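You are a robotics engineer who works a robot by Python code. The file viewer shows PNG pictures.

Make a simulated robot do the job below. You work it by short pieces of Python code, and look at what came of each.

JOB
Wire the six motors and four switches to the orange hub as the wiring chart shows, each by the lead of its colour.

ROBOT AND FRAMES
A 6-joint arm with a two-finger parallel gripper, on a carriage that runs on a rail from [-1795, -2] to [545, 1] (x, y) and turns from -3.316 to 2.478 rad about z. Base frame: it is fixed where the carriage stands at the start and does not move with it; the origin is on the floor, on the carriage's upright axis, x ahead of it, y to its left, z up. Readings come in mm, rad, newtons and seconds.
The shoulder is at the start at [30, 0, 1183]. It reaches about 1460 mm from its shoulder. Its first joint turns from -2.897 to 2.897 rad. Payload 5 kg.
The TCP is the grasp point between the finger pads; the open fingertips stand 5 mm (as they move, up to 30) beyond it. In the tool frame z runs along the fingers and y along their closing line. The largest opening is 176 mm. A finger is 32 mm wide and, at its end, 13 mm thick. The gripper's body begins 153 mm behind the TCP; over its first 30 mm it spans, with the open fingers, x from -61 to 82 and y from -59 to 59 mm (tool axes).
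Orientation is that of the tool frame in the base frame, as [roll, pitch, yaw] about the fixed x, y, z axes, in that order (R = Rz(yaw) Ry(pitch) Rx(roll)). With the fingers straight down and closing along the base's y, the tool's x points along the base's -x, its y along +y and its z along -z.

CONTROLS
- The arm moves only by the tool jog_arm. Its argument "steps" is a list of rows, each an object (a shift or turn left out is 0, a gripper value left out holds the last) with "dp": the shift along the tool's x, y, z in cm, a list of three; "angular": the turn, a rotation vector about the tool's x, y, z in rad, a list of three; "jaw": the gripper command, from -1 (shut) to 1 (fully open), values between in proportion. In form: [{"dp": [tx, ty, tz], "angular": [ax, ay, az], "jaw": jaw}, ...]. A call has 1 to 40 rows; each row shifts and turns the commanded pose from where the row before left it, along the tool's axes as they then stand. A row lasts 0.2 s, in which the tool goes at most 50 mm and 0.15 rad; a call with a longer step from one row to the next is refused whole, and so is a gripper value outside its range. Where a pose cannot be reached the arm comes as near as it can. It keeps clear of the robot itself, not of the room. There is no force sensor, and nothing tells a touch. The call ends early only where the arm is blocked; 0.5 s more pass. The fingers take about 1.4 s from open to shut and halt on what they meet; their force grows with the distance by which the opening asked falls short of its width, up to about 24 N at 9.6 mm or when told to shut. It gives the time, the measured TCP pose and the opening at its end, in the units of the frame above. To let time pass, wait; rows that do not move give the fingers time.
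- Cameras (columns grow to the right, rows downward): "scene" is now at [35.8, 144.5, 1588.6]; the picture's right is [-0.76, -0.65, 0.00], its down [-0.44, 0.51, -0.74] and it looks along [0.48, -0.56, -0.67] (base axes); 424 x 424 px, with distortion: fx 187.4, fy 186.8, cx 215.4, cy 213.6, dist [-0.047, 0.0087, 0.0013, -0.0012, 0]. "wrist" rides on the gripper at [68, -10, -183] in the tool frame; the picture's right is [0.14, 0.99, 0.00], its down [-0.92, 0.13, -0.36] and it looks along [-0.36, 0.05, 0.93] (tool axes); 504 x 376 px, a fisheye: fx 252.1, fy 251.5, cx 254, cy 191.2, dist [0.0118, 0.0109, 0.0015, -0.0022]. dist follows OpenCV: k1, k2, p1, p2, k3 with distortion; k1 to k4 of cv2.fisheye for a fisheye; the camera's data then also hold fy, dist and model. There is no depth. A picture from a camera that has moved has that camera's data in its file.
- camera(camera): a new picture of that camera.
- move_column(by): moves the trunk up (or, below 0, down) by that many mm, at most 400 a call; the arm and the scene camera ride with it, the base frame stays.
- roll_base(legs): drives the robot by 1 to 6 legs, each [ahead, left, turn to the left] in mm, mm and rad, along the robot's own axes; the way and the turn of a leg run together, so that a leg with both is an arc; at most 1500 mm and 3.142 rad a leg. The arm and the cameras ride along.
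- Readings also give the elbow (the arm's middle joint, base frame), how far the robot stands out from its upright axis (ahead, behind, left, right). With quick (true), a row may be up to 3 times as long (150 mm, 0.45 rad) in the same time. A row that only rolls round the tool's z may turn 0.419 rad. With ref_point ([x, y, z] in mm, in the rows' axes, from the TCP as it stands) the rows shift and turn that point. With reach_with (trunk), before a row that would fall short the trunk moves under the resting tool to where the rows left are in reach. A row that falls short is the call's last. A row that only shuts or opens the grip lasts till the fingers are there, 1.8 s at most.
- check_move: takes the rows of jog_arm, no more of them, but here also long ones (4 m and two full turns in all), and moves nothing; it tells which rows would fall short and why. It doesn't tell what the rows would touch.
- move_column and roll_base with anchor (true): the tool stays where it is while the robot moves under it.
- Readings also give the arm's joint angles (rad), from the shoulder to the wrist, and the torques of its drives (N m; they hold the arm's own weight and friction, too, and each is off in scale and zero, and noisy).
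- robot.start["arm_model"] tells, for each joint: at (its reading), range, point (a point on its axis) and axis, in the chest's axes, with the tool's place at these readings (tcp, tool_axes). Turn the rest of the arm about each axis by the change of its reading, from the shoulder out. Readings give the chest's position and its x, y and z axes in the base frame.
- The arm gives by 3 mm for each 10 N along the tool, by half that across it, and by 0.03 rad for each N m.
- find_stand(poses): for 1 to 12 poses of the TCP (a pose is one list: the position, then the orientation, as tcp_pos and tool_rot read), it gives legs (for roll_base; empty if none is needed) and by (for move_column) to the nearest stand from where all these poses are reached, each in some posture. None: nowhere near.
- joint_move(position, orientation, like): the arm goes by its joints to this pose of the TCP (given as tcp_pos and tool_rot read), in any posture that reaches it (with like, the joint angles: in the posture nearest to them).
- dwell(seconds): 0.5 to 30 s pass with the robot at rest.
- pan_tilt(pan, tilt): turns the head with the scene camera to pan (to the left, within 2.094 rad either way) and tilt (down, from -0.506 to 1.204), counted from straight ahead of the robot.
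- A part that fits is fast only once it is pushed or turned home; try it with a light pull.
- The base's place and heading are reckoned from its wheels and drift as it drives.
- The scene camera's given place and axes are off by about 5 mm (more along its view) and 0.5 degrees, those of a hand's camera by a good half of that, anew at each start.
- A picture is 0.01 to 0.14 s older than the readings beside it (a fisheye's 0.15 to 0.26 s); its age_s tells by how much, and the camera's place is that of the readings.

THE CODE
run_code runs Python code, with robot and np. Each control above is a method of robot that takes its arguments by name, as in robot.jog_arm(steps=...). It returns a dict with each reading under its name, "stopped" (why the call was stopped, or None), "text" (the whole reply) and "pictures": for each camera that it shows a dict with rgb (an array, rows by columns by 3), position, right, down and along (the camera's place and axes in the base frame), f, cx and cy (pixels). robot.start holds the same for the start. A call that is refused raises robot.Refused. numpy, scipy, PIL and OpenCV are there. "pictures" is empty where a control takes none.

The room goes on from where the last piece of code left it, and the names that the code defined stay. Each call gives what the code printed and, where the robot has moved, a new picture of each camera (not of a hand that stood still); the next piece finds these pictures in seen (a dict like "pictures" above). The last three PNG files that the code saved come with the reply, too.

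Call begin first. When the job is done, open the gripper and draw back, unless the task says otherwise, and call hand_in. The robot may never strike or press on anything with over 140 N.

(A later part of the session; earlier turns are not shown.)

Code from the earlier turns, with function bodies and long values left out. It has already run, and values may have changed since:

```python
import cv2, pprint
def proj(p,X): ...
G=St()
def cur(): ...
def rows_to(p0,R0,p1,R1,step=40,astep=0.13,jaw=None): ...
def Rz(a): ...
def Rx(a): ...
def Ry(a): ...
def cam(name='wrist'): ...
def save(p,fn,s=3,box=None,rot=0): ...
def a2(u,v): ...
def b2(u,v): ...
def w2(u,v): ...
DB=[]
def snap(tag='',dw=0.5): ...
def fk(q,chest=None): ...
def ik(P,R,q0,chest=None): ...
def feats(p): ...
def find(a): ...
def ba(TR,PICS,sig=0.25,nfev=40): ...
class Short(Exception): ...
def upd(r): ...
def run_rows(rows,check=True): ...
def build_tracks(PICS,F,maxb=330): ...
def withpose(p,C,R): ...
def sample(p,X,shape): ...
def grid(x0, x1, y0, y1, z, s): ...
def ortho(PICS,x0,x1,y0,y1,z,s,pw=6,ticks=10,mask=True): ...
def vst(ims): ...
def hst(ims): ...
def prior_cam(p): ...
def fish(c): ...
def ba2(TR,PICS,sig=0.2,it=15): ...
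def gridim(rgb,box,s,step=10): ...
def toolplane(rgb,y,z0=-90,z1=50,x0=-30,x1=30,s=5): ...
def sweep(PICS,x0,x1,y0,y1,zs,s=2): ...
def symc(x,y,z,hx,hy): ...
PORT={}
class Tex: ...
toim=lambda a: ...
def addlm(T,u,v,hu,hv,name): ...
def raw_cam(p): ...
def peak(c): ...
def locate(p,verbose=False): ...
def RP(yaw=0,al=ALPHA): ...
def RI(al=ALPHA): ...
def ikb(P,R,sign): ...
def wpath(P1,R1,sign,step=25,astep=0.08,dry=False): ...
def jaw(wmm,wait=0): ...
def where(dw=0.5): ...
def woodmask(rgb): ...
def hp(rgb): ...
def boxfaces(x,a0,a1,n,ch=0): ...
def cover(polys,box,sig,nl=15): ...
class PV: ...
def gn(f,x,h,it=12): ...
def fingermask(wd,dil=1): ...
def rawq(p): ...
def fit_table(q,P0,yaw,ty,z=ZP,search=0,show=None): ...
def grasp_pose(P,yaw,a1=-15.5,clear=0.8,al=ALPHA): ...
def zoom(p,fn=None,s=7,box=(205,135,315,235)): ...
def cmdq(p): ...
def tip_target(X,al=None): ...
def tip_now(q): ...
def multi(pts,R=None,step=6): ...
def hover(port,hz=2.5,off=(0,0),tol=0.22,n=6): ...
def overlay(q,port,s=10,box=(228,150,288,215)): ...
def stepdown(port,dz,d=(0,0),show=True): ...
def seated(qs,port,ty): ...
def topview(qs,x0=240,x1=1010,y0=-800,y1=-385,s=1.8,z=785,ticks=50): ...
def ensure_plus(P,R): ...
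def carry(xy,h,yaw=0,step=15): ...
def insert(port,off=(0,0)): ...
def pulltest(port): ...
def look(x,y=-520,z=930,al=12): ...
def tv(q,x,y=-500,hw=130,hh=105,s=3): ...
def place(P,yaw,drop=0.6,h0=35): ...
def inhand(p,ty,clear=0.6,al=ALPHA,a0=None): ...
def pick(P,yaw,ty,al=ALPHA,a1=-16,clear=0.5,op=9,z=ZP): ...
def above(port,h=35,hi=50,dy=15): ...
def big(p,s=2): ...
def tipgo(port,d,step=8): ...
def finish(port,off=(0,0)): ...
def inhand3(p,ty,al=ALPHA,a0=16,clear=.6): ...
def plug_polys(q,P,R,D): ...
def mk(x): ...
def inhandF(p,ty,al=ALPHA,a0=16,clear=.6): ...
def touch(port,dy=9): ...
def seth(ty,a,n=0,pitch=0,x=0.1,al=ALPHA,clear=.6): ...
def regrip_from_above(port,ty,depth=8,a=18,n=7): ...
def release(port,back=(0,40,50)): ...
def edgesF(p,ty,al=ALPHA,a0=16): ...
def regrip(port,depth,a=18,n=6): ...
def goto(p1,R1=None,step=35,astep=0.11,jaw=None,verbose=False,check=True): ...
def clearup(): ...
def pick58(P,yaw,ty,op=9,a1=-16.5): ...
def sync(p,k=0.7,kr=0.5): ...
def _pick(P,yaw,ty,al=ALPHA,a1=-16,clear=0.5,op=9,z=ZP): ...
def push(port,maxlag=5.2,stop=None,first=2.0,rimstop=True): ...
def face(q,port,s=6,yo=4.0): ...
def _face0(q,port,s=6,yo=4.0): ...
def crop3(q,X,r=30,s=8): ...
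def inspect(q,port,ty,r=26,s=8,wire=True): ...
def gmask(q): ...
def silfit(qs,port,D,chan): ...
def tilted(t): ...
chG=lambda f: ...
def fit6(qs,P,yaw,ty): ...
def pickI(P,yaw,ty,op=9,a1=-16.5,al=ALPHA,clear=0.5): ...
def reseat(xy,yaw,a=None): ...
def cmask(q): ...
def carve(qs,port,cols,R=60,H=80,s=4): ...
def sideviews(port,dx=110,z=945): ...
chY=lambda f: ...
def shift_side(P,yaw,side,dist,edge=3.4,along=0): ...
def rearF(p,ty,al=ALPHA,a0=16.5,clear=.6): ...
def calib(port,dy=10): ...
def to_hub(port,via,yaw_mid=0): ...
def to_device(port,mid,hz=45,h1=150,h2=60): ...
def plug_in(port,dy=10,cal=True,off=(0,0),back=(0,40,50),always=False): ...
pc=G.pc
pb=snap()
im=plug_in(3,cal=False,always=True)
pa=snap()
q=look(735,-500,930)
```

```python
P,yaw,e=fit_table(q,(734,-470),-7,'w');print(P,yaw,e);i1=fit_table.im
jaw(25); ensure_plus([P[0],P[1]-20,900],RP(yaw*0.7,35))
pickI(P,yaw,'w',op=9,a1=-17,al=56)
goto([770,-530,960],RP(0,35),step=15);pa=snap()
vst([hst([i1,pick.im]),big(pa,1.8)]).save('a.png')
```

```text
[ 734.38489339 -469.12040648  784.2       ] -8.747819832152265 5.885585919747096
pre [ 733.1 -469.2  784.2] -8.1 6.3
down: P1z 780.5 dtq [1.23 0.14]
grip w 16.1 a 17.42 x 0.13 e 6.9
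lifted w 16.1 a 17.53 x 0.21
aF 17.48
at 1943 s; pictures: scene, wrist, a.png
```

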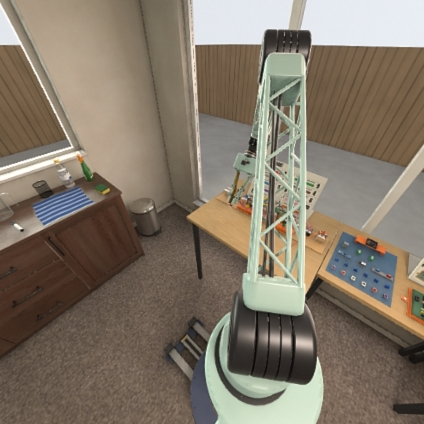

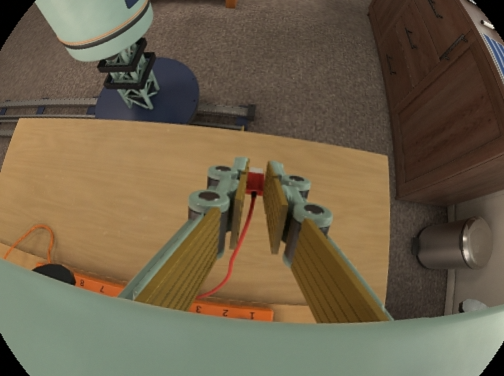

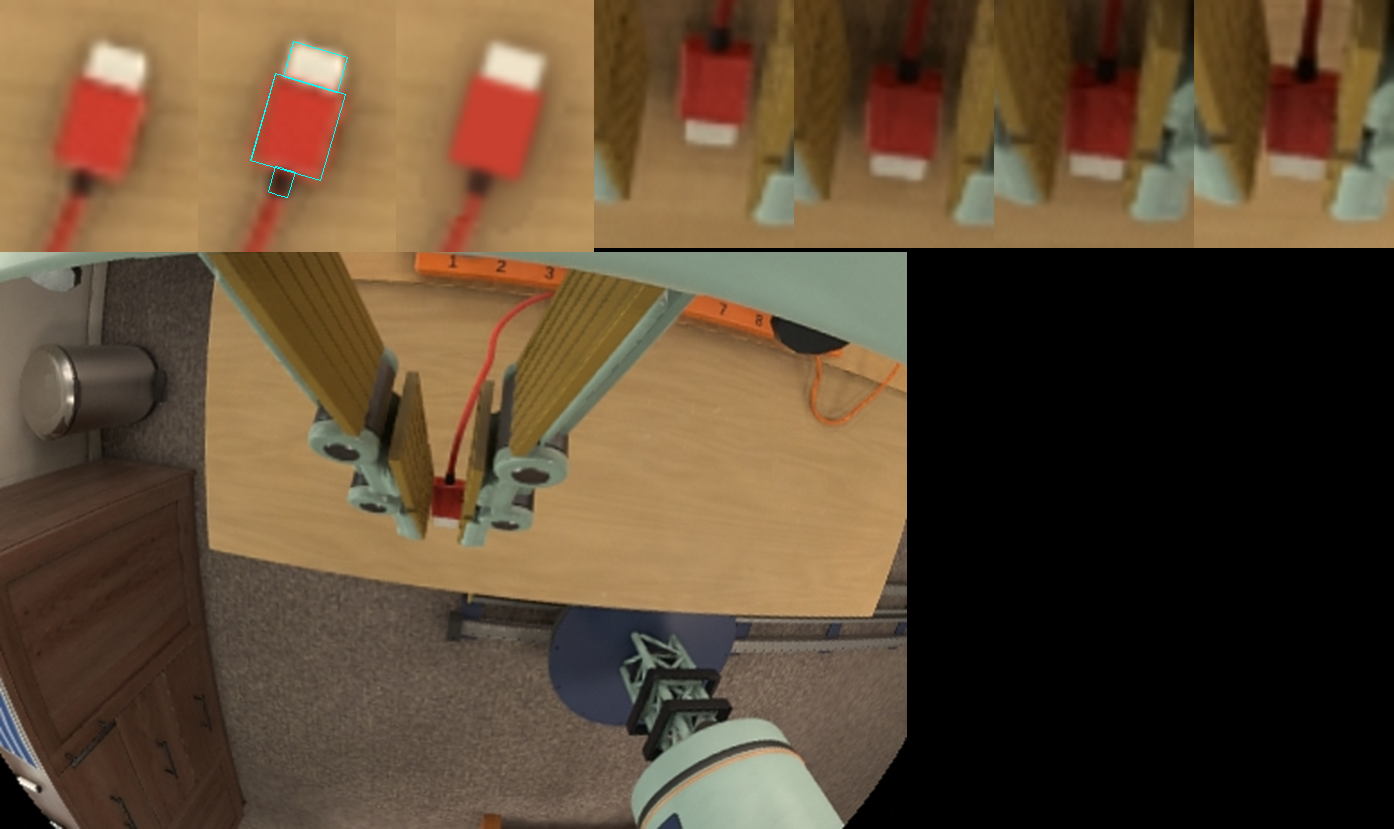

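```python
wpath([790,-660,1060],RI(G.al),-1,step=15);pa=snap()
T,R=tip_target(PORT['A']+[0,0,35]);print(T)
goto([870,T[1]-20,1020],R,step=15);pb=snap()
vst([big(pa,1.6),big(pb,1.6)]).save('a.png')
```

```text
[ 954.76425115 -721.50489114  904.18995804]
at 1951 s; pictures: scene, wrist, a.png
```

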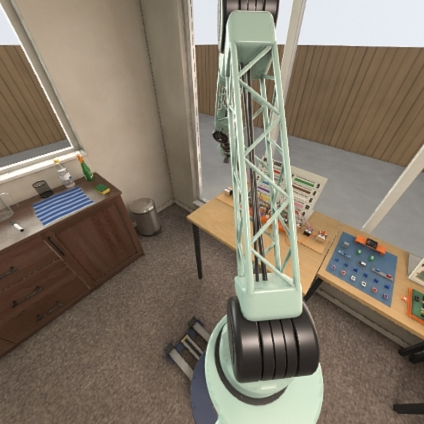

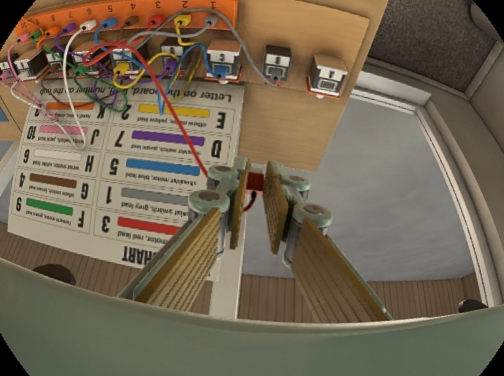

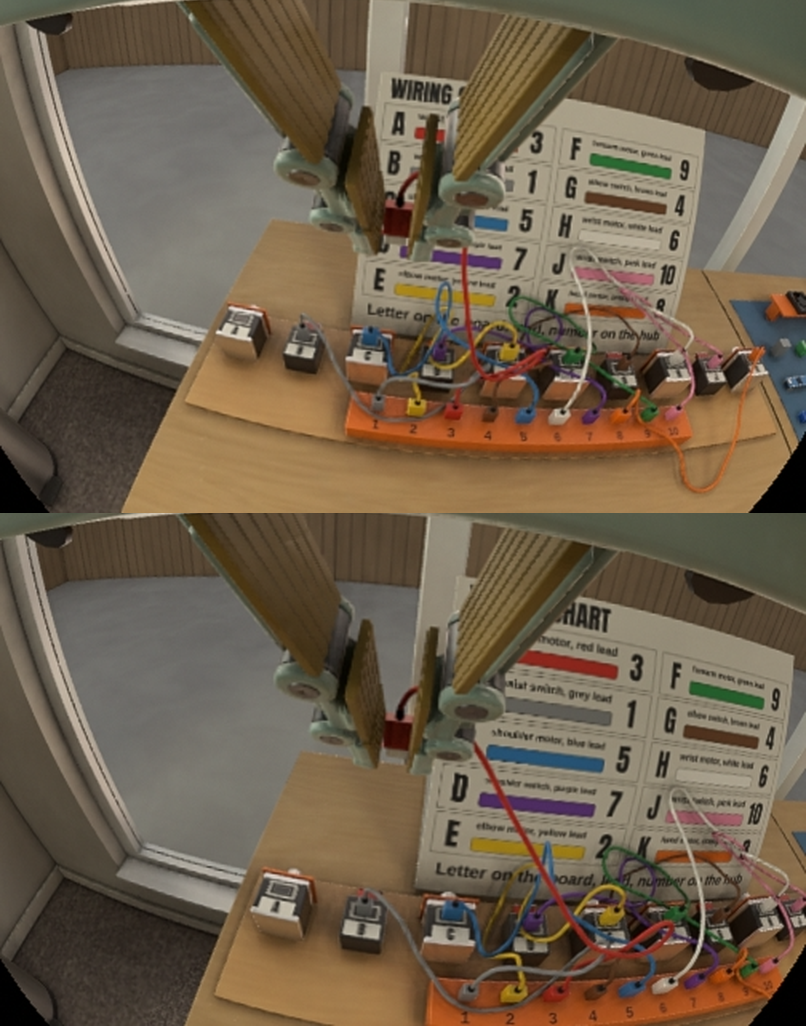

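```python
goto(T+[0,-25,55],R,step=12);pa=snap()
goto(T+[0,0,10],R,step=10);G.pc=where()
vst([hst([big(pa,1.3),zoom(G.pc,s=5,box=(222,140,292,222))]),big(G.pc,1.8)]).save('a.png')
```

```text
at 1956 s; pictures: scene, wrist, a.png
```

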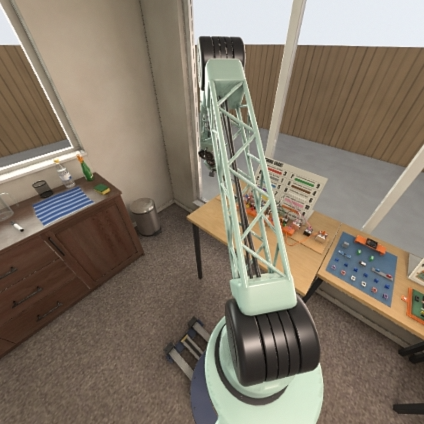

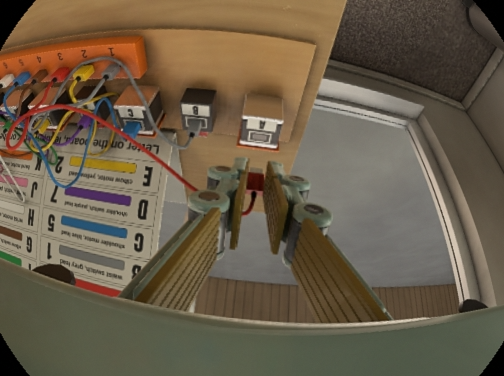

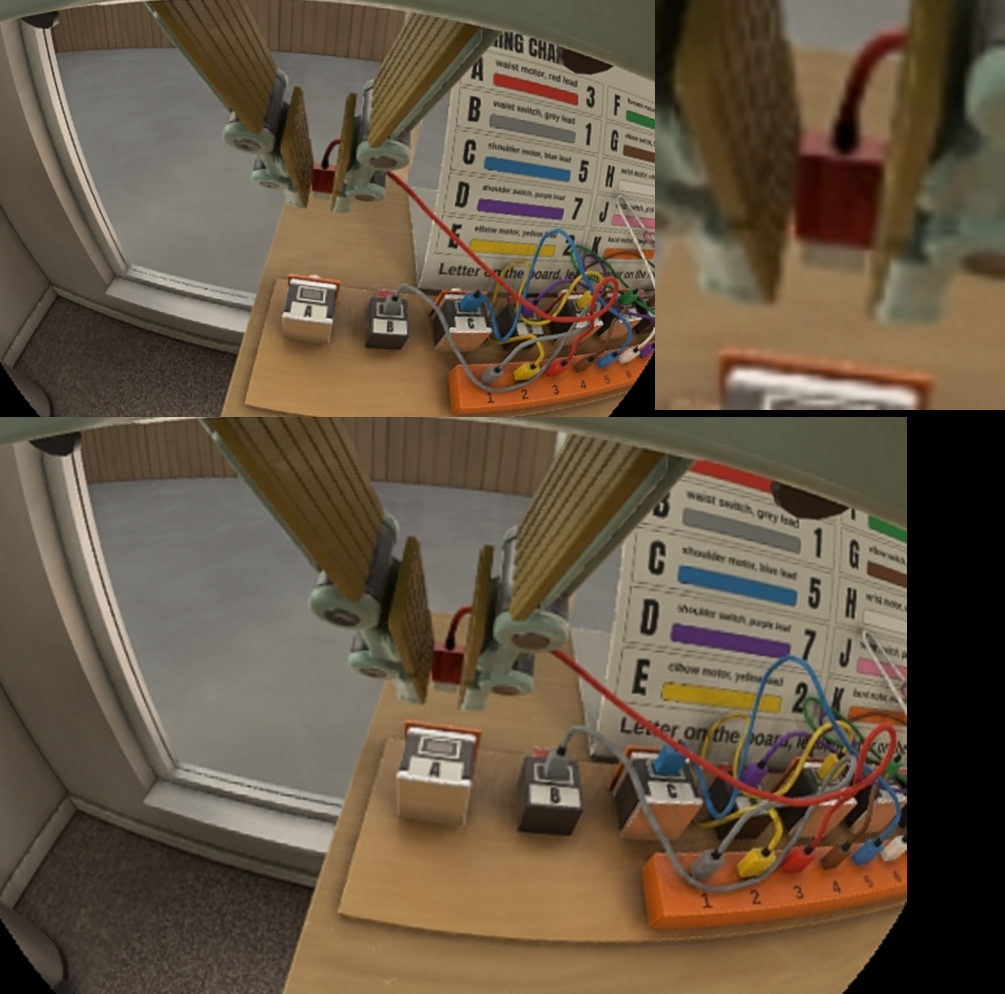

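```python
print('n feats',G.pc['n'],G.pc.get('res'))
calib('A',10); pa=DB[-1]
q=hover('A'); print(tip_now(q)-PORT['A'],q['n'])
pb=snap()
hst([zoom(x,s=5,box=(215,125,305,215)) for x in (pa,pb)]).save('a.png')
```

```text
n feats 53 0.081767663720835
aF 17.35 (at pick 17.48, by rear 16.92)
touch [(1.63, 0.5, -0.84), (0.34, 0.6, -0.91), (-0.44, 1.3, -0.53), (-0.51, 2.6, -0.04)]
n 0.56 pitch 0.0
hover A err [ 0.51 -0.88  0.02] n 38 res 0.1 [-2. -3. -2.]
hover A err [-0.33  0.07  0.24] n 40 res 0.09 [-1. -3. -3.]
[-0.32607278  0.07186259  2.7351008 ] 40
at 1968 s; pictures: scene, wrist, a.png
```

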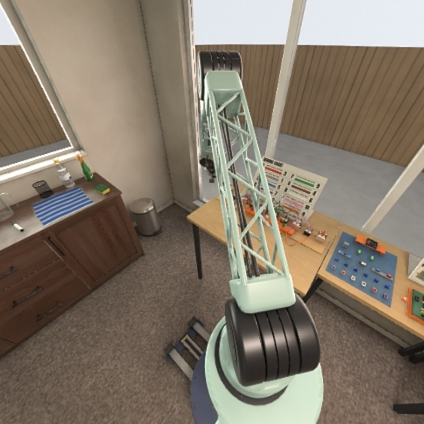

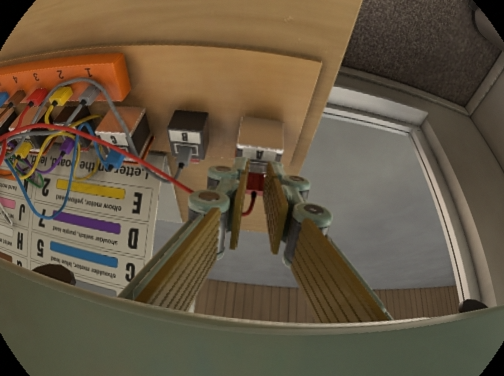

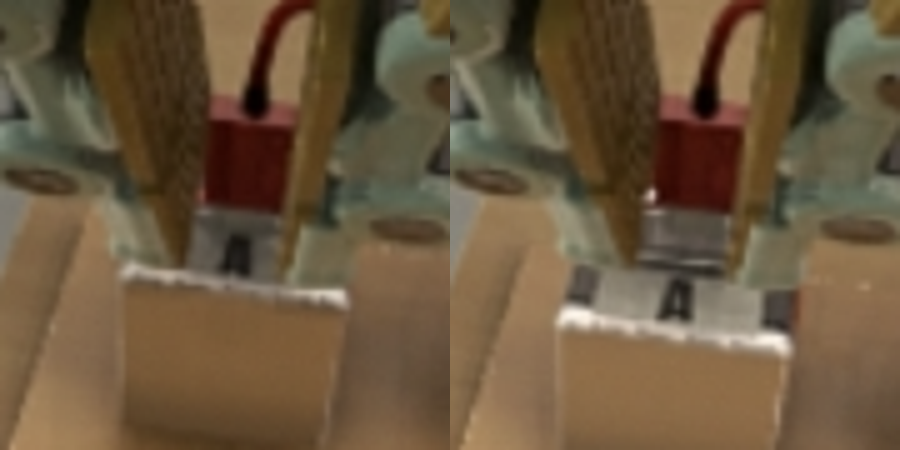

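```python
im=plug_in('A',cal=False); vst([im,big(plug_in.q,1.8)]).save('a.png')
```

```text
hover A err [-0.13  0.27  0.06] n 40 res 0.09 [-1. -3. -3.]
depth/lag 0.6/0.1 -0.1/0.9 -1.2/1.4 -2.1/2.2 -3.1/2.8 -3.7/3.8 -4.3/4.7 -6.8/3.9 -8.1/4.1 -8.2/5.6 tip [ 0.3  0.2 -8.2] n 34 face (-1.09, 19.18) P2 -1.4
ok depth -8.25
released: face (-0.92, 19.47) (-0.46, 19.58)
at 1986 s; pictures: scene, wrist, a.png
```

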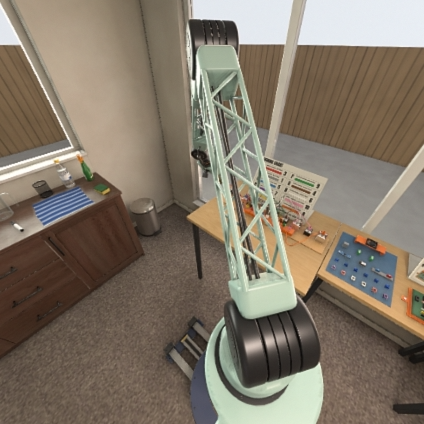

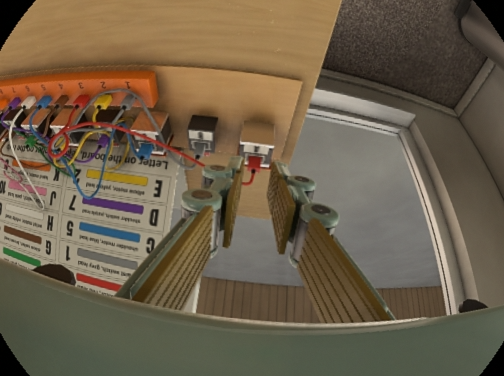

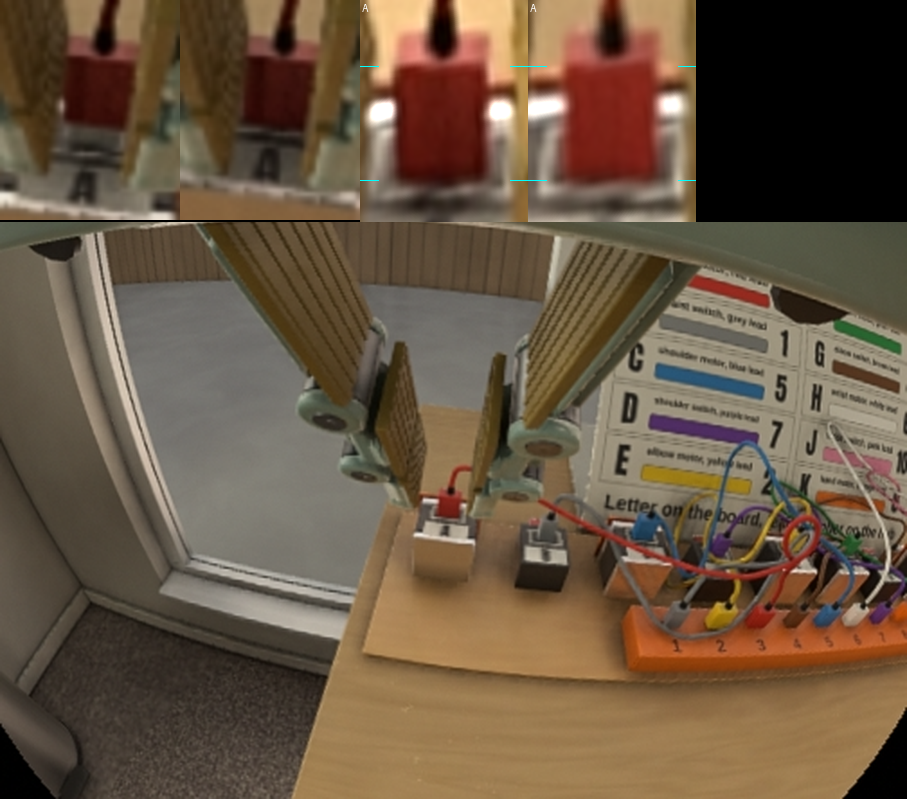

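```python
goto(G.p+[0,30,25],step=12);clearup()
print({k:v.round(0).tolist() for k,v in PORT.items()})
jaw(176)
VQ=[]
goto([930,-620,925],RI(58),step=15)
for x in (930,850,770,690,610,530,450,370):
    try:
        goto([x,-620,925],RI(58),step=20);q=where();VQ.append(q);print(x,q['n'],round(q.get('res',-1),2))
    except Exception as e:
        print(x,'fail',e);break
vst([hst([big(q,1.1) for q in VQ[i:i+2]]) for i in range(0,len(VQ),2)]).save('a.png')
```

```text
{1: [793.0, -684.0, 808.0], 2: [757.0, -684.0, 808.0], 5: [649.0, -684.0, 808.0], 6: [613.0, -684.0, 808.0], 7: [577.0, -684.0, 808.0], 8: [541.0, -684.0, 808.0], 10: [469.0, -684.0, 808.0], 3: [721.0, -684.0, 808.0], 4: [685.0, -684.0, 808.0], 9: [505.0, -684.0, 808.0], 'A': [955.0, -748.0, 828.0], 'B': [883.0, -748.0, 816.0], 'C': [811.0, -748.0, 828.0], 'D': [739.0, -748.0, 816.0], 'E': [667.0, -748.0, 828.0], 'F': [595.0, -748.0, 828.0], 'G': [523.0, -748.0, 816.0], 'H': [451.0, -748.0, 828.0], 'J': [379.0, -748.0, 816.0], 'K': [307.0, -748.0, 828.0]}
930 33 0.12
850 46 0.09
770 53 0.11
690 61 0.09
610 73 0.14
530 52 0.12
450 39 0.11
370 30 0.14
at 2004 s; pictures: scene, wrist, a.png
```

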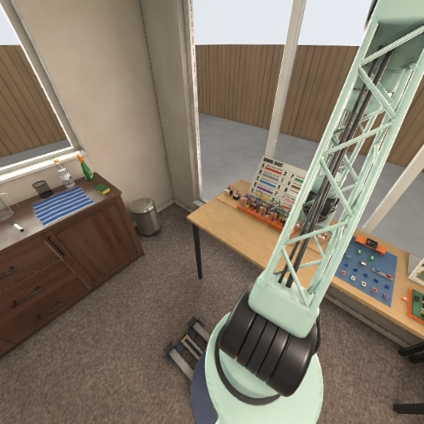

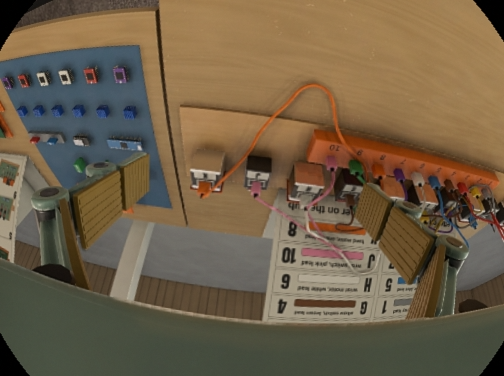

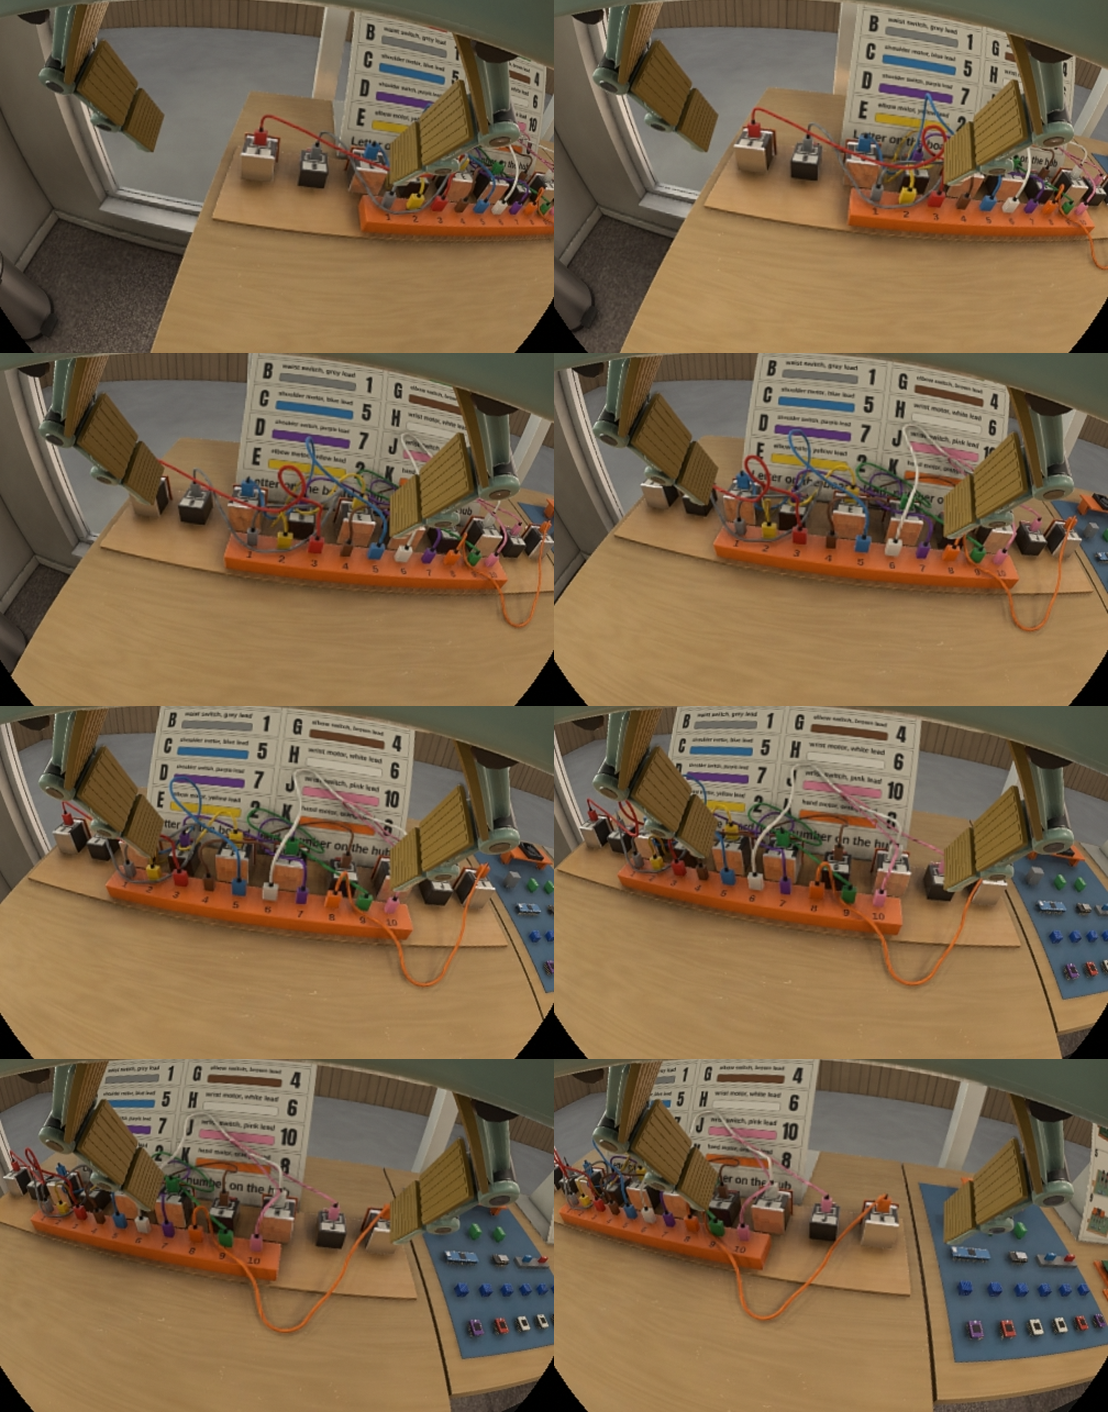

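```python
def faces(Q,ports,n=2):
    rows=[[] for _ in range(n)]
    for k in ports:
        qs=sorted(Q,key=lambda q:abs(q['TP'][0]-PORT[k][0]))[:n];r=[]
        for i,q in enumerate(qs):
            r.append(face(q,k,s=4));rows[i].append(face.im)
        print(k,r)
    return vst([hst(r) for r in rows])
a=faces(VQ,range(1,11));b=faces(VQ,'ABCDEFGHJK')
vst([a,b]).save('a.png')
```

```text
1 [(-1.61, 18.84), (-0.45, 22.88)]
2 [(-0.79, 18.45), (1.99, 18.71)]
3 [(-0.46, 18.77), (-0.03, 19.01)]
4 [(-0.39, 18.78), (-0.12, 18.49)]
5 [(-0.24, 22.62), (0.29, 18.27)]
6 [(-0.01, 18.11), (0.07, 22.33)]
7 [(0.15, 18.21), (0.05, 19.5)]
8 [(-0.02, 18.81), (0.71, 18.01)]
9 [(-0.61, 18.51), (-0.06, 21.9)]
10 [(-0.54, 18.1), (1.39, 22.25)]
A [(-0.33, 18.81), (-0.42, 18.55)]
B [(-0.25, 18.66), (-0.47, 17.46)]
C [(-0.03, 18.86), (-0.19, 18.16)]
D [(-0.81, 21.47), (-0.54, 18.75)]
E [(-0.11, 17.88), (1.48, 21.19)]
F [(-0.2, 20.66), (0.47, 21.82)]
G [(-0.02, 23.08), (-0.36, 18.06)]
H [(-2.4, 18.12), (1.56, 18.44)]
J [(1.12, 17.91), (-1.69, 21.59)]
K [(-0.46, 18.5), (-0.41, 18.13)]
at 2004 s; pictures: a.png
```

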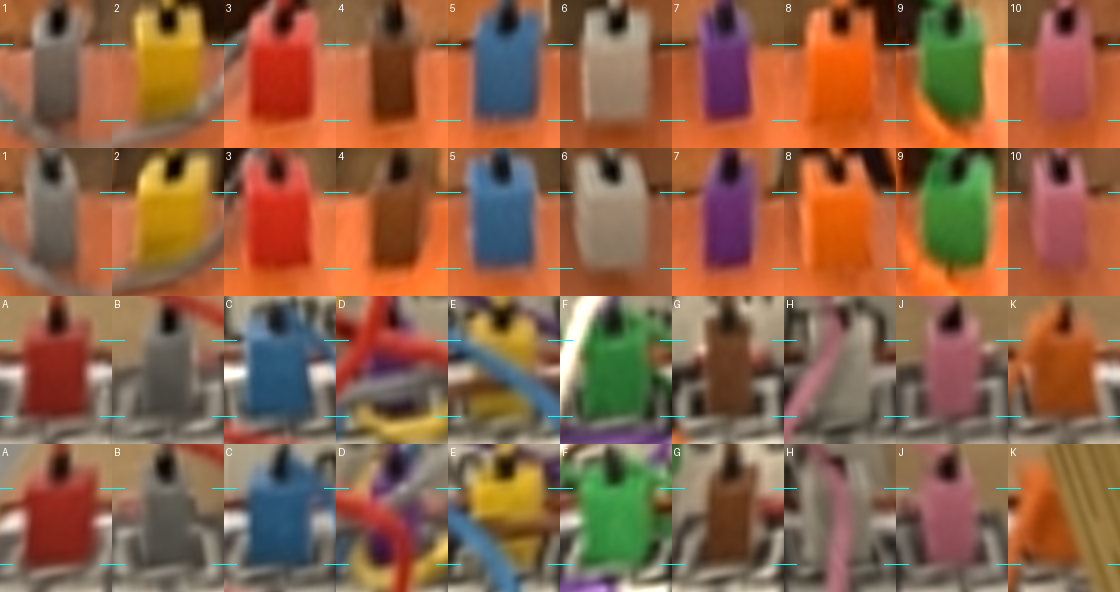

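```python
goto([370,-620,990],RI(58),step=20)
VQ2=[]
for x in (410,500,580,660,720,780,840):
    goto([x,-680,1000],RI(58),step=20);q=where();VQ2.append(q);print(x,q['n'],round(q.get('res',-1),2))
rows=[]
for k in 'DEFH':
    qs=sorted(VQ+VQ2,key=lambda q:abs(q['TP'][0]-PORT[k][0]))[:8];r=[];ims=[]
    for q in qs:
        r.append(face(q,k,s=5));ims.append(face.im)
    print(k,r);rows.append(hst(ims))
vst(rows).save('a.png')
```

```text
410 44 0.1
500 63 0.13
580 80 0.11
660 83 0.12
720 74 0.11
780 60 0.1
840 49 0.11
D [(-2.1, 19.16), (-0.8, 17.23), (-2.07, 19.17), (-0.58, 18.86), (-1.91, 18.61), (-2.1, 18.56), (0.72, 18.55), (-0.33, 19.38)]
E [(1.53, 18.57), (-0.12, 17.83), (0.05, 17.78), (1.57, 22.63), (0.7, 18.2), (0.09, 17.25), (0.93, 22.75), (0.32, 22.54)]
F [(-0.9, 20.73), (-0.21, 20.62), (-1.85, 17.81), (0.44, 21.97), (-0.68, 18.34), (-0.73, 17.07), (-0.89, 22.25), (0.08, 21.71)]
H [(-2.39, 18.17), (1.48, 17.84), (-2.15, 17.07), (1.59, 18.52), (-1.54, 22.99), (1.82, 22.6), (2.49, 17.62), (1.77, 22.54)]
at 2017 s; pictures: scene, wrist, a.png
```

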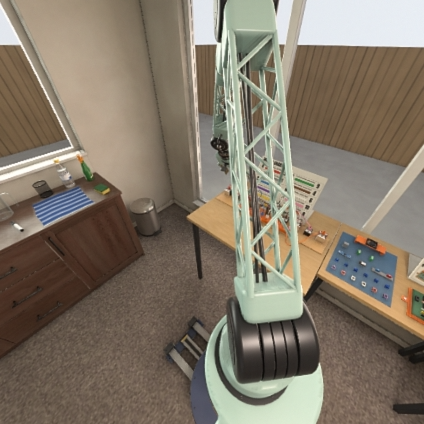

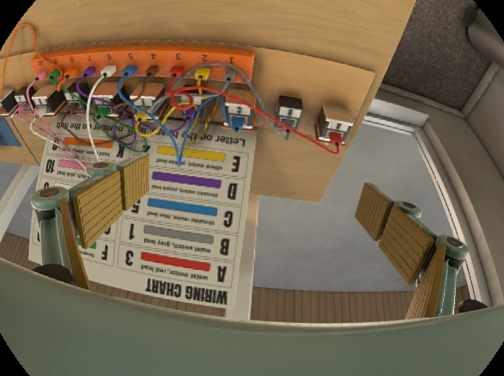

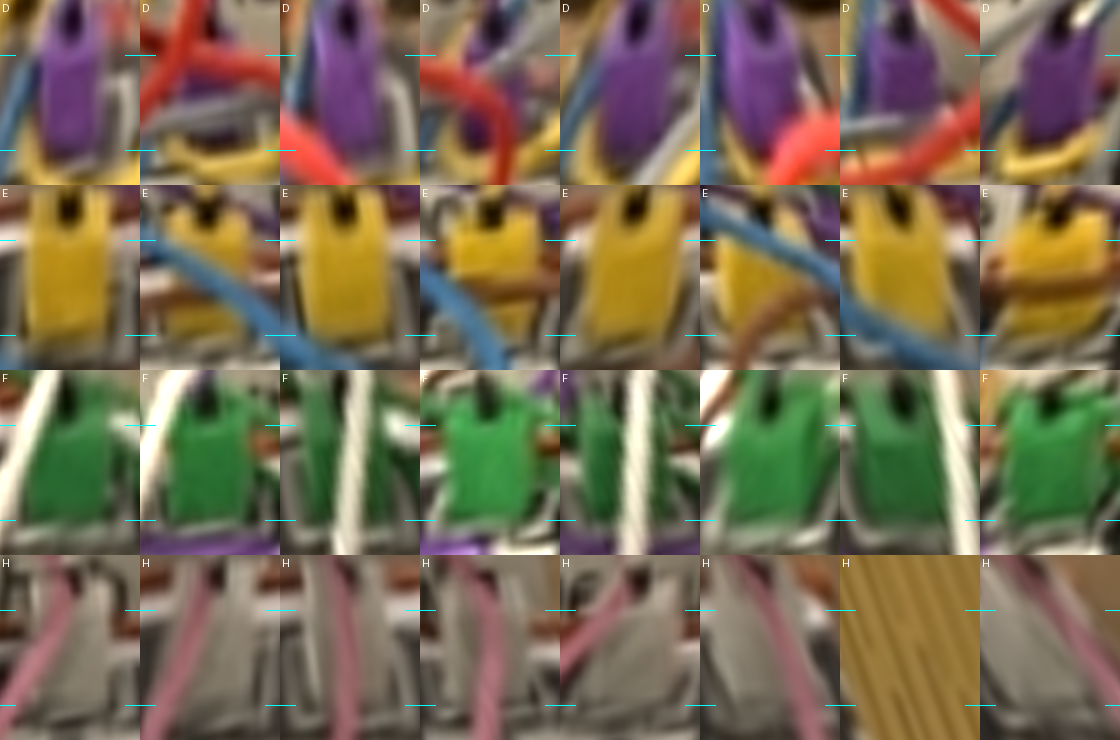

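```python
from scipy import ndimage as ndi
def boot(k,Q):
    rays=[]
    for q in Q:
        X0=PORT[k]+[0,0,22.8]
        if abs(q['TP'][0]-X0[0])>125: continue
        uv=proj(q,X0[None])[0]
        g=q['rgb'].astype(np.float32).max(2)
        s=6;r=5
        gx,gy=np.meshgrid(np.arange(-r,r+.01,1/s),np.arange(-r,r+.01,1/s))
        im=cv2.remap(g,(gx+uv[0]).astype(np.float32),(gy+uv[1]).astype(np.float32),cv2.INTER_CUBIC)
        m=np.hypot(gx,gy)<3.2
        i=np.unravel_index(np.argmin(np.where(m,im,999)),im.shape);lo=im[i];hi=np.median(im)
        if lo>45 or hi-lo<30: continue
        lab,_=ndi.label(im<lo+0.4*(hi-lo));b=lab==lab[i]
        if b.sum()>(s*s*30) or b[0].any() or b[-1].any() or b[:,0].any() or b[:,-1].any(): continue
        w=b*(lo+0.4*(hi-lo)-im);rays.append((q,uv+[(gx*w).sum()/w.sum(),(gy*w).sum()/w.sum()]))
    if len(rays)<2: return None
    from scipy.optimize import least_squares
    f=lambda z:np.concatenate([proj(q,(PORT[k]+[z[0],0,z[1]])[None])[0]-u for q,u in rays])
    r=least_squares(f,[0,23],loss='soft_l1',f_scale=.3)
    return r.x.round(1),len(rays),round(float(np.sqrt((r.fun**2).mean())),2)
for k in list(range(1,11))+list('ABCDEFGHJK'): print(k,boot(k,VQ),boot(k,VQ+VQ2))
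```

```text
1 (array([ 0.4, 20.6]), 3, 0.1) (array([ 0.4, 20.2]), 6, 0.24)
2 (array([-0. , 21.1]), 3, 0.08) (array([-0.1, 20.7]), 7, 0.23)
3 (array([ 0.2, 20.9]), 2, 0.09) (array([ 0.2, 20. ]), 6, 0.28)
4 (array([-0.3, 20.8]), 3, 0.12) (array([-0.2, 20.3]), 7, 0.27)
5 (array([ 0.2, 21.2]), 4, 0.1) (array([ 0.2, 20.9]), 7, 0.27)
6 (array([ 0.2, 20.6]), 3, 0.16) (array([ 0.3, 20.2]), 7, 0.26)
7 (array([ 0.4, 20.9]), 3, 0.1) (array([ 0.5, 20.6]), 6, 0.23)
8 (array([ 0. , 20.8]), 3, 0.12) (array([ 0.1, 20.5]), 5, 0.26)
9 (array([-0.3, 21.1]), 3, 0.05) (array([-0.2, 20.8]), 6, 0.21)
10 (array([ 0.1, 20.8]), 3, 0.08) (array([ 0.2, 20.4]), 6, 0.24)
A (array([ 0.4, 21.3]), 2, 0.09) (array([ 0.5, 21.2]), 3, 0.16)
B (array([ 0.4, 20.5]), 3, 0.36) (array([ 0.3, 20.5]), 5, 0.35)
C (array([ 0.6, 21.8]), 4, 0.18) (array([ 0.6, 21.6]), 7, 0.22)
D (array([-0.3, 21.5]), 3, 0.15) (array([-0.1, 21.2]), 7, 0.2)
E (array([ 0.4, 21.7]), 3, 0.07) (array([ 0.5, 21.2]), 7, 0.24)
F (array([ 1.3, 21.2]), 3, 0.24) (array([ 1.2, 20.8]), 7, 0.5)
G (array([ 0.2, 21. ]), 3, 0.1) (array([ 0.2, 20.7]), 6, 0.18)
H None (array([-0.6, 21.7]), 2, 0.22)
J (array([ 0.2, 21.1]), 2, 0.02) (array([ 0.3, 20.7]), 4, 0.17)
K None None
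at 2017 s; pictures: none, as the robot has not moved
```

```python
goto([760,-600,1030],RI(58),step=20)
goto([650,-560,1030],RI(58),step=20)
r=robot.dwell(seconds=8)
p=snap();print(G.last['tcp_pos'],G.last['width'])
big(p,2.4).save('a.png')
```

```text
[651.1, -559.5, 1030.2] 176.1
at 2029 s; pictures: scene, wrist, a.png
```

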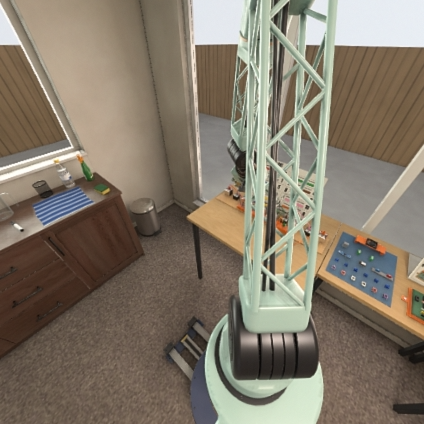

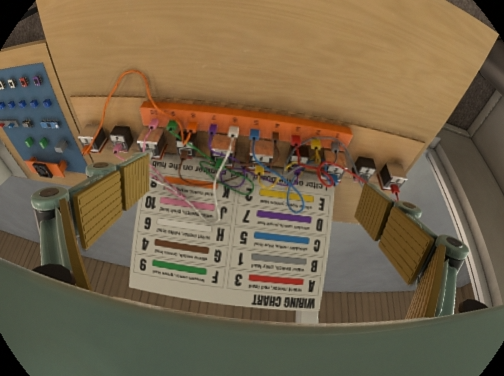

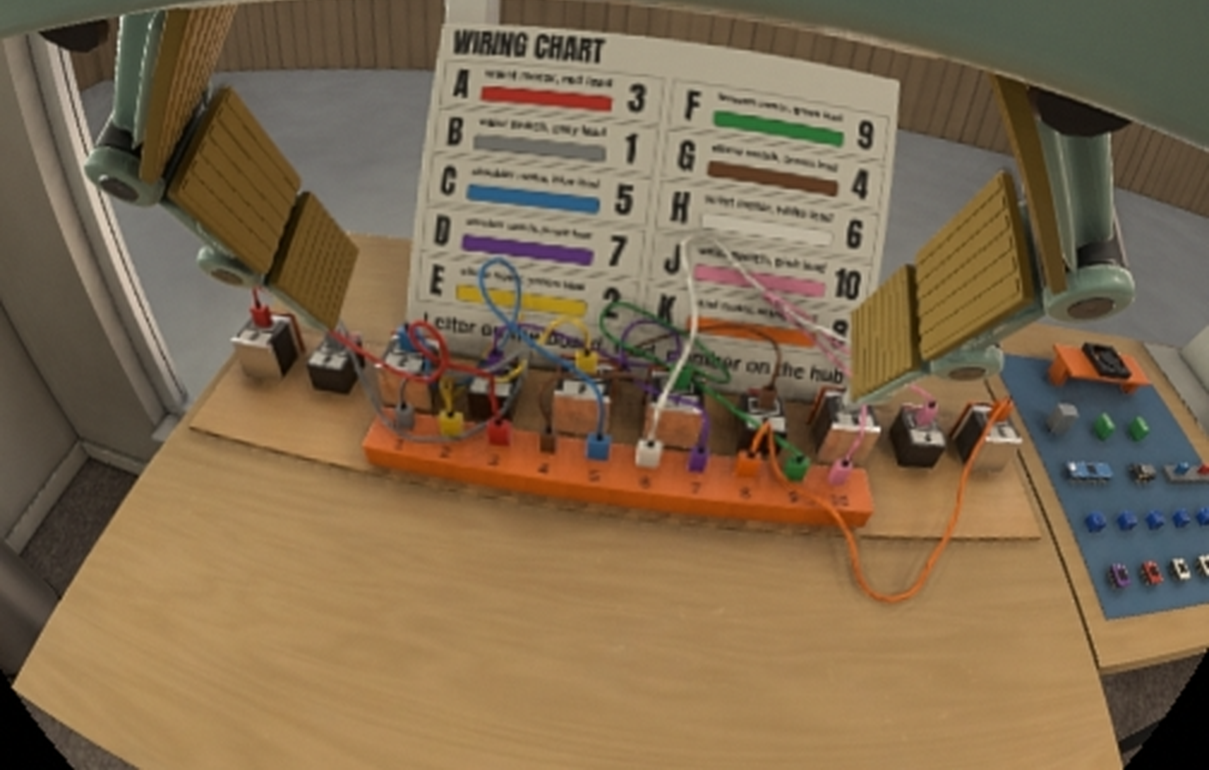

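Request:
hand_in()

```text
Handed in.
```

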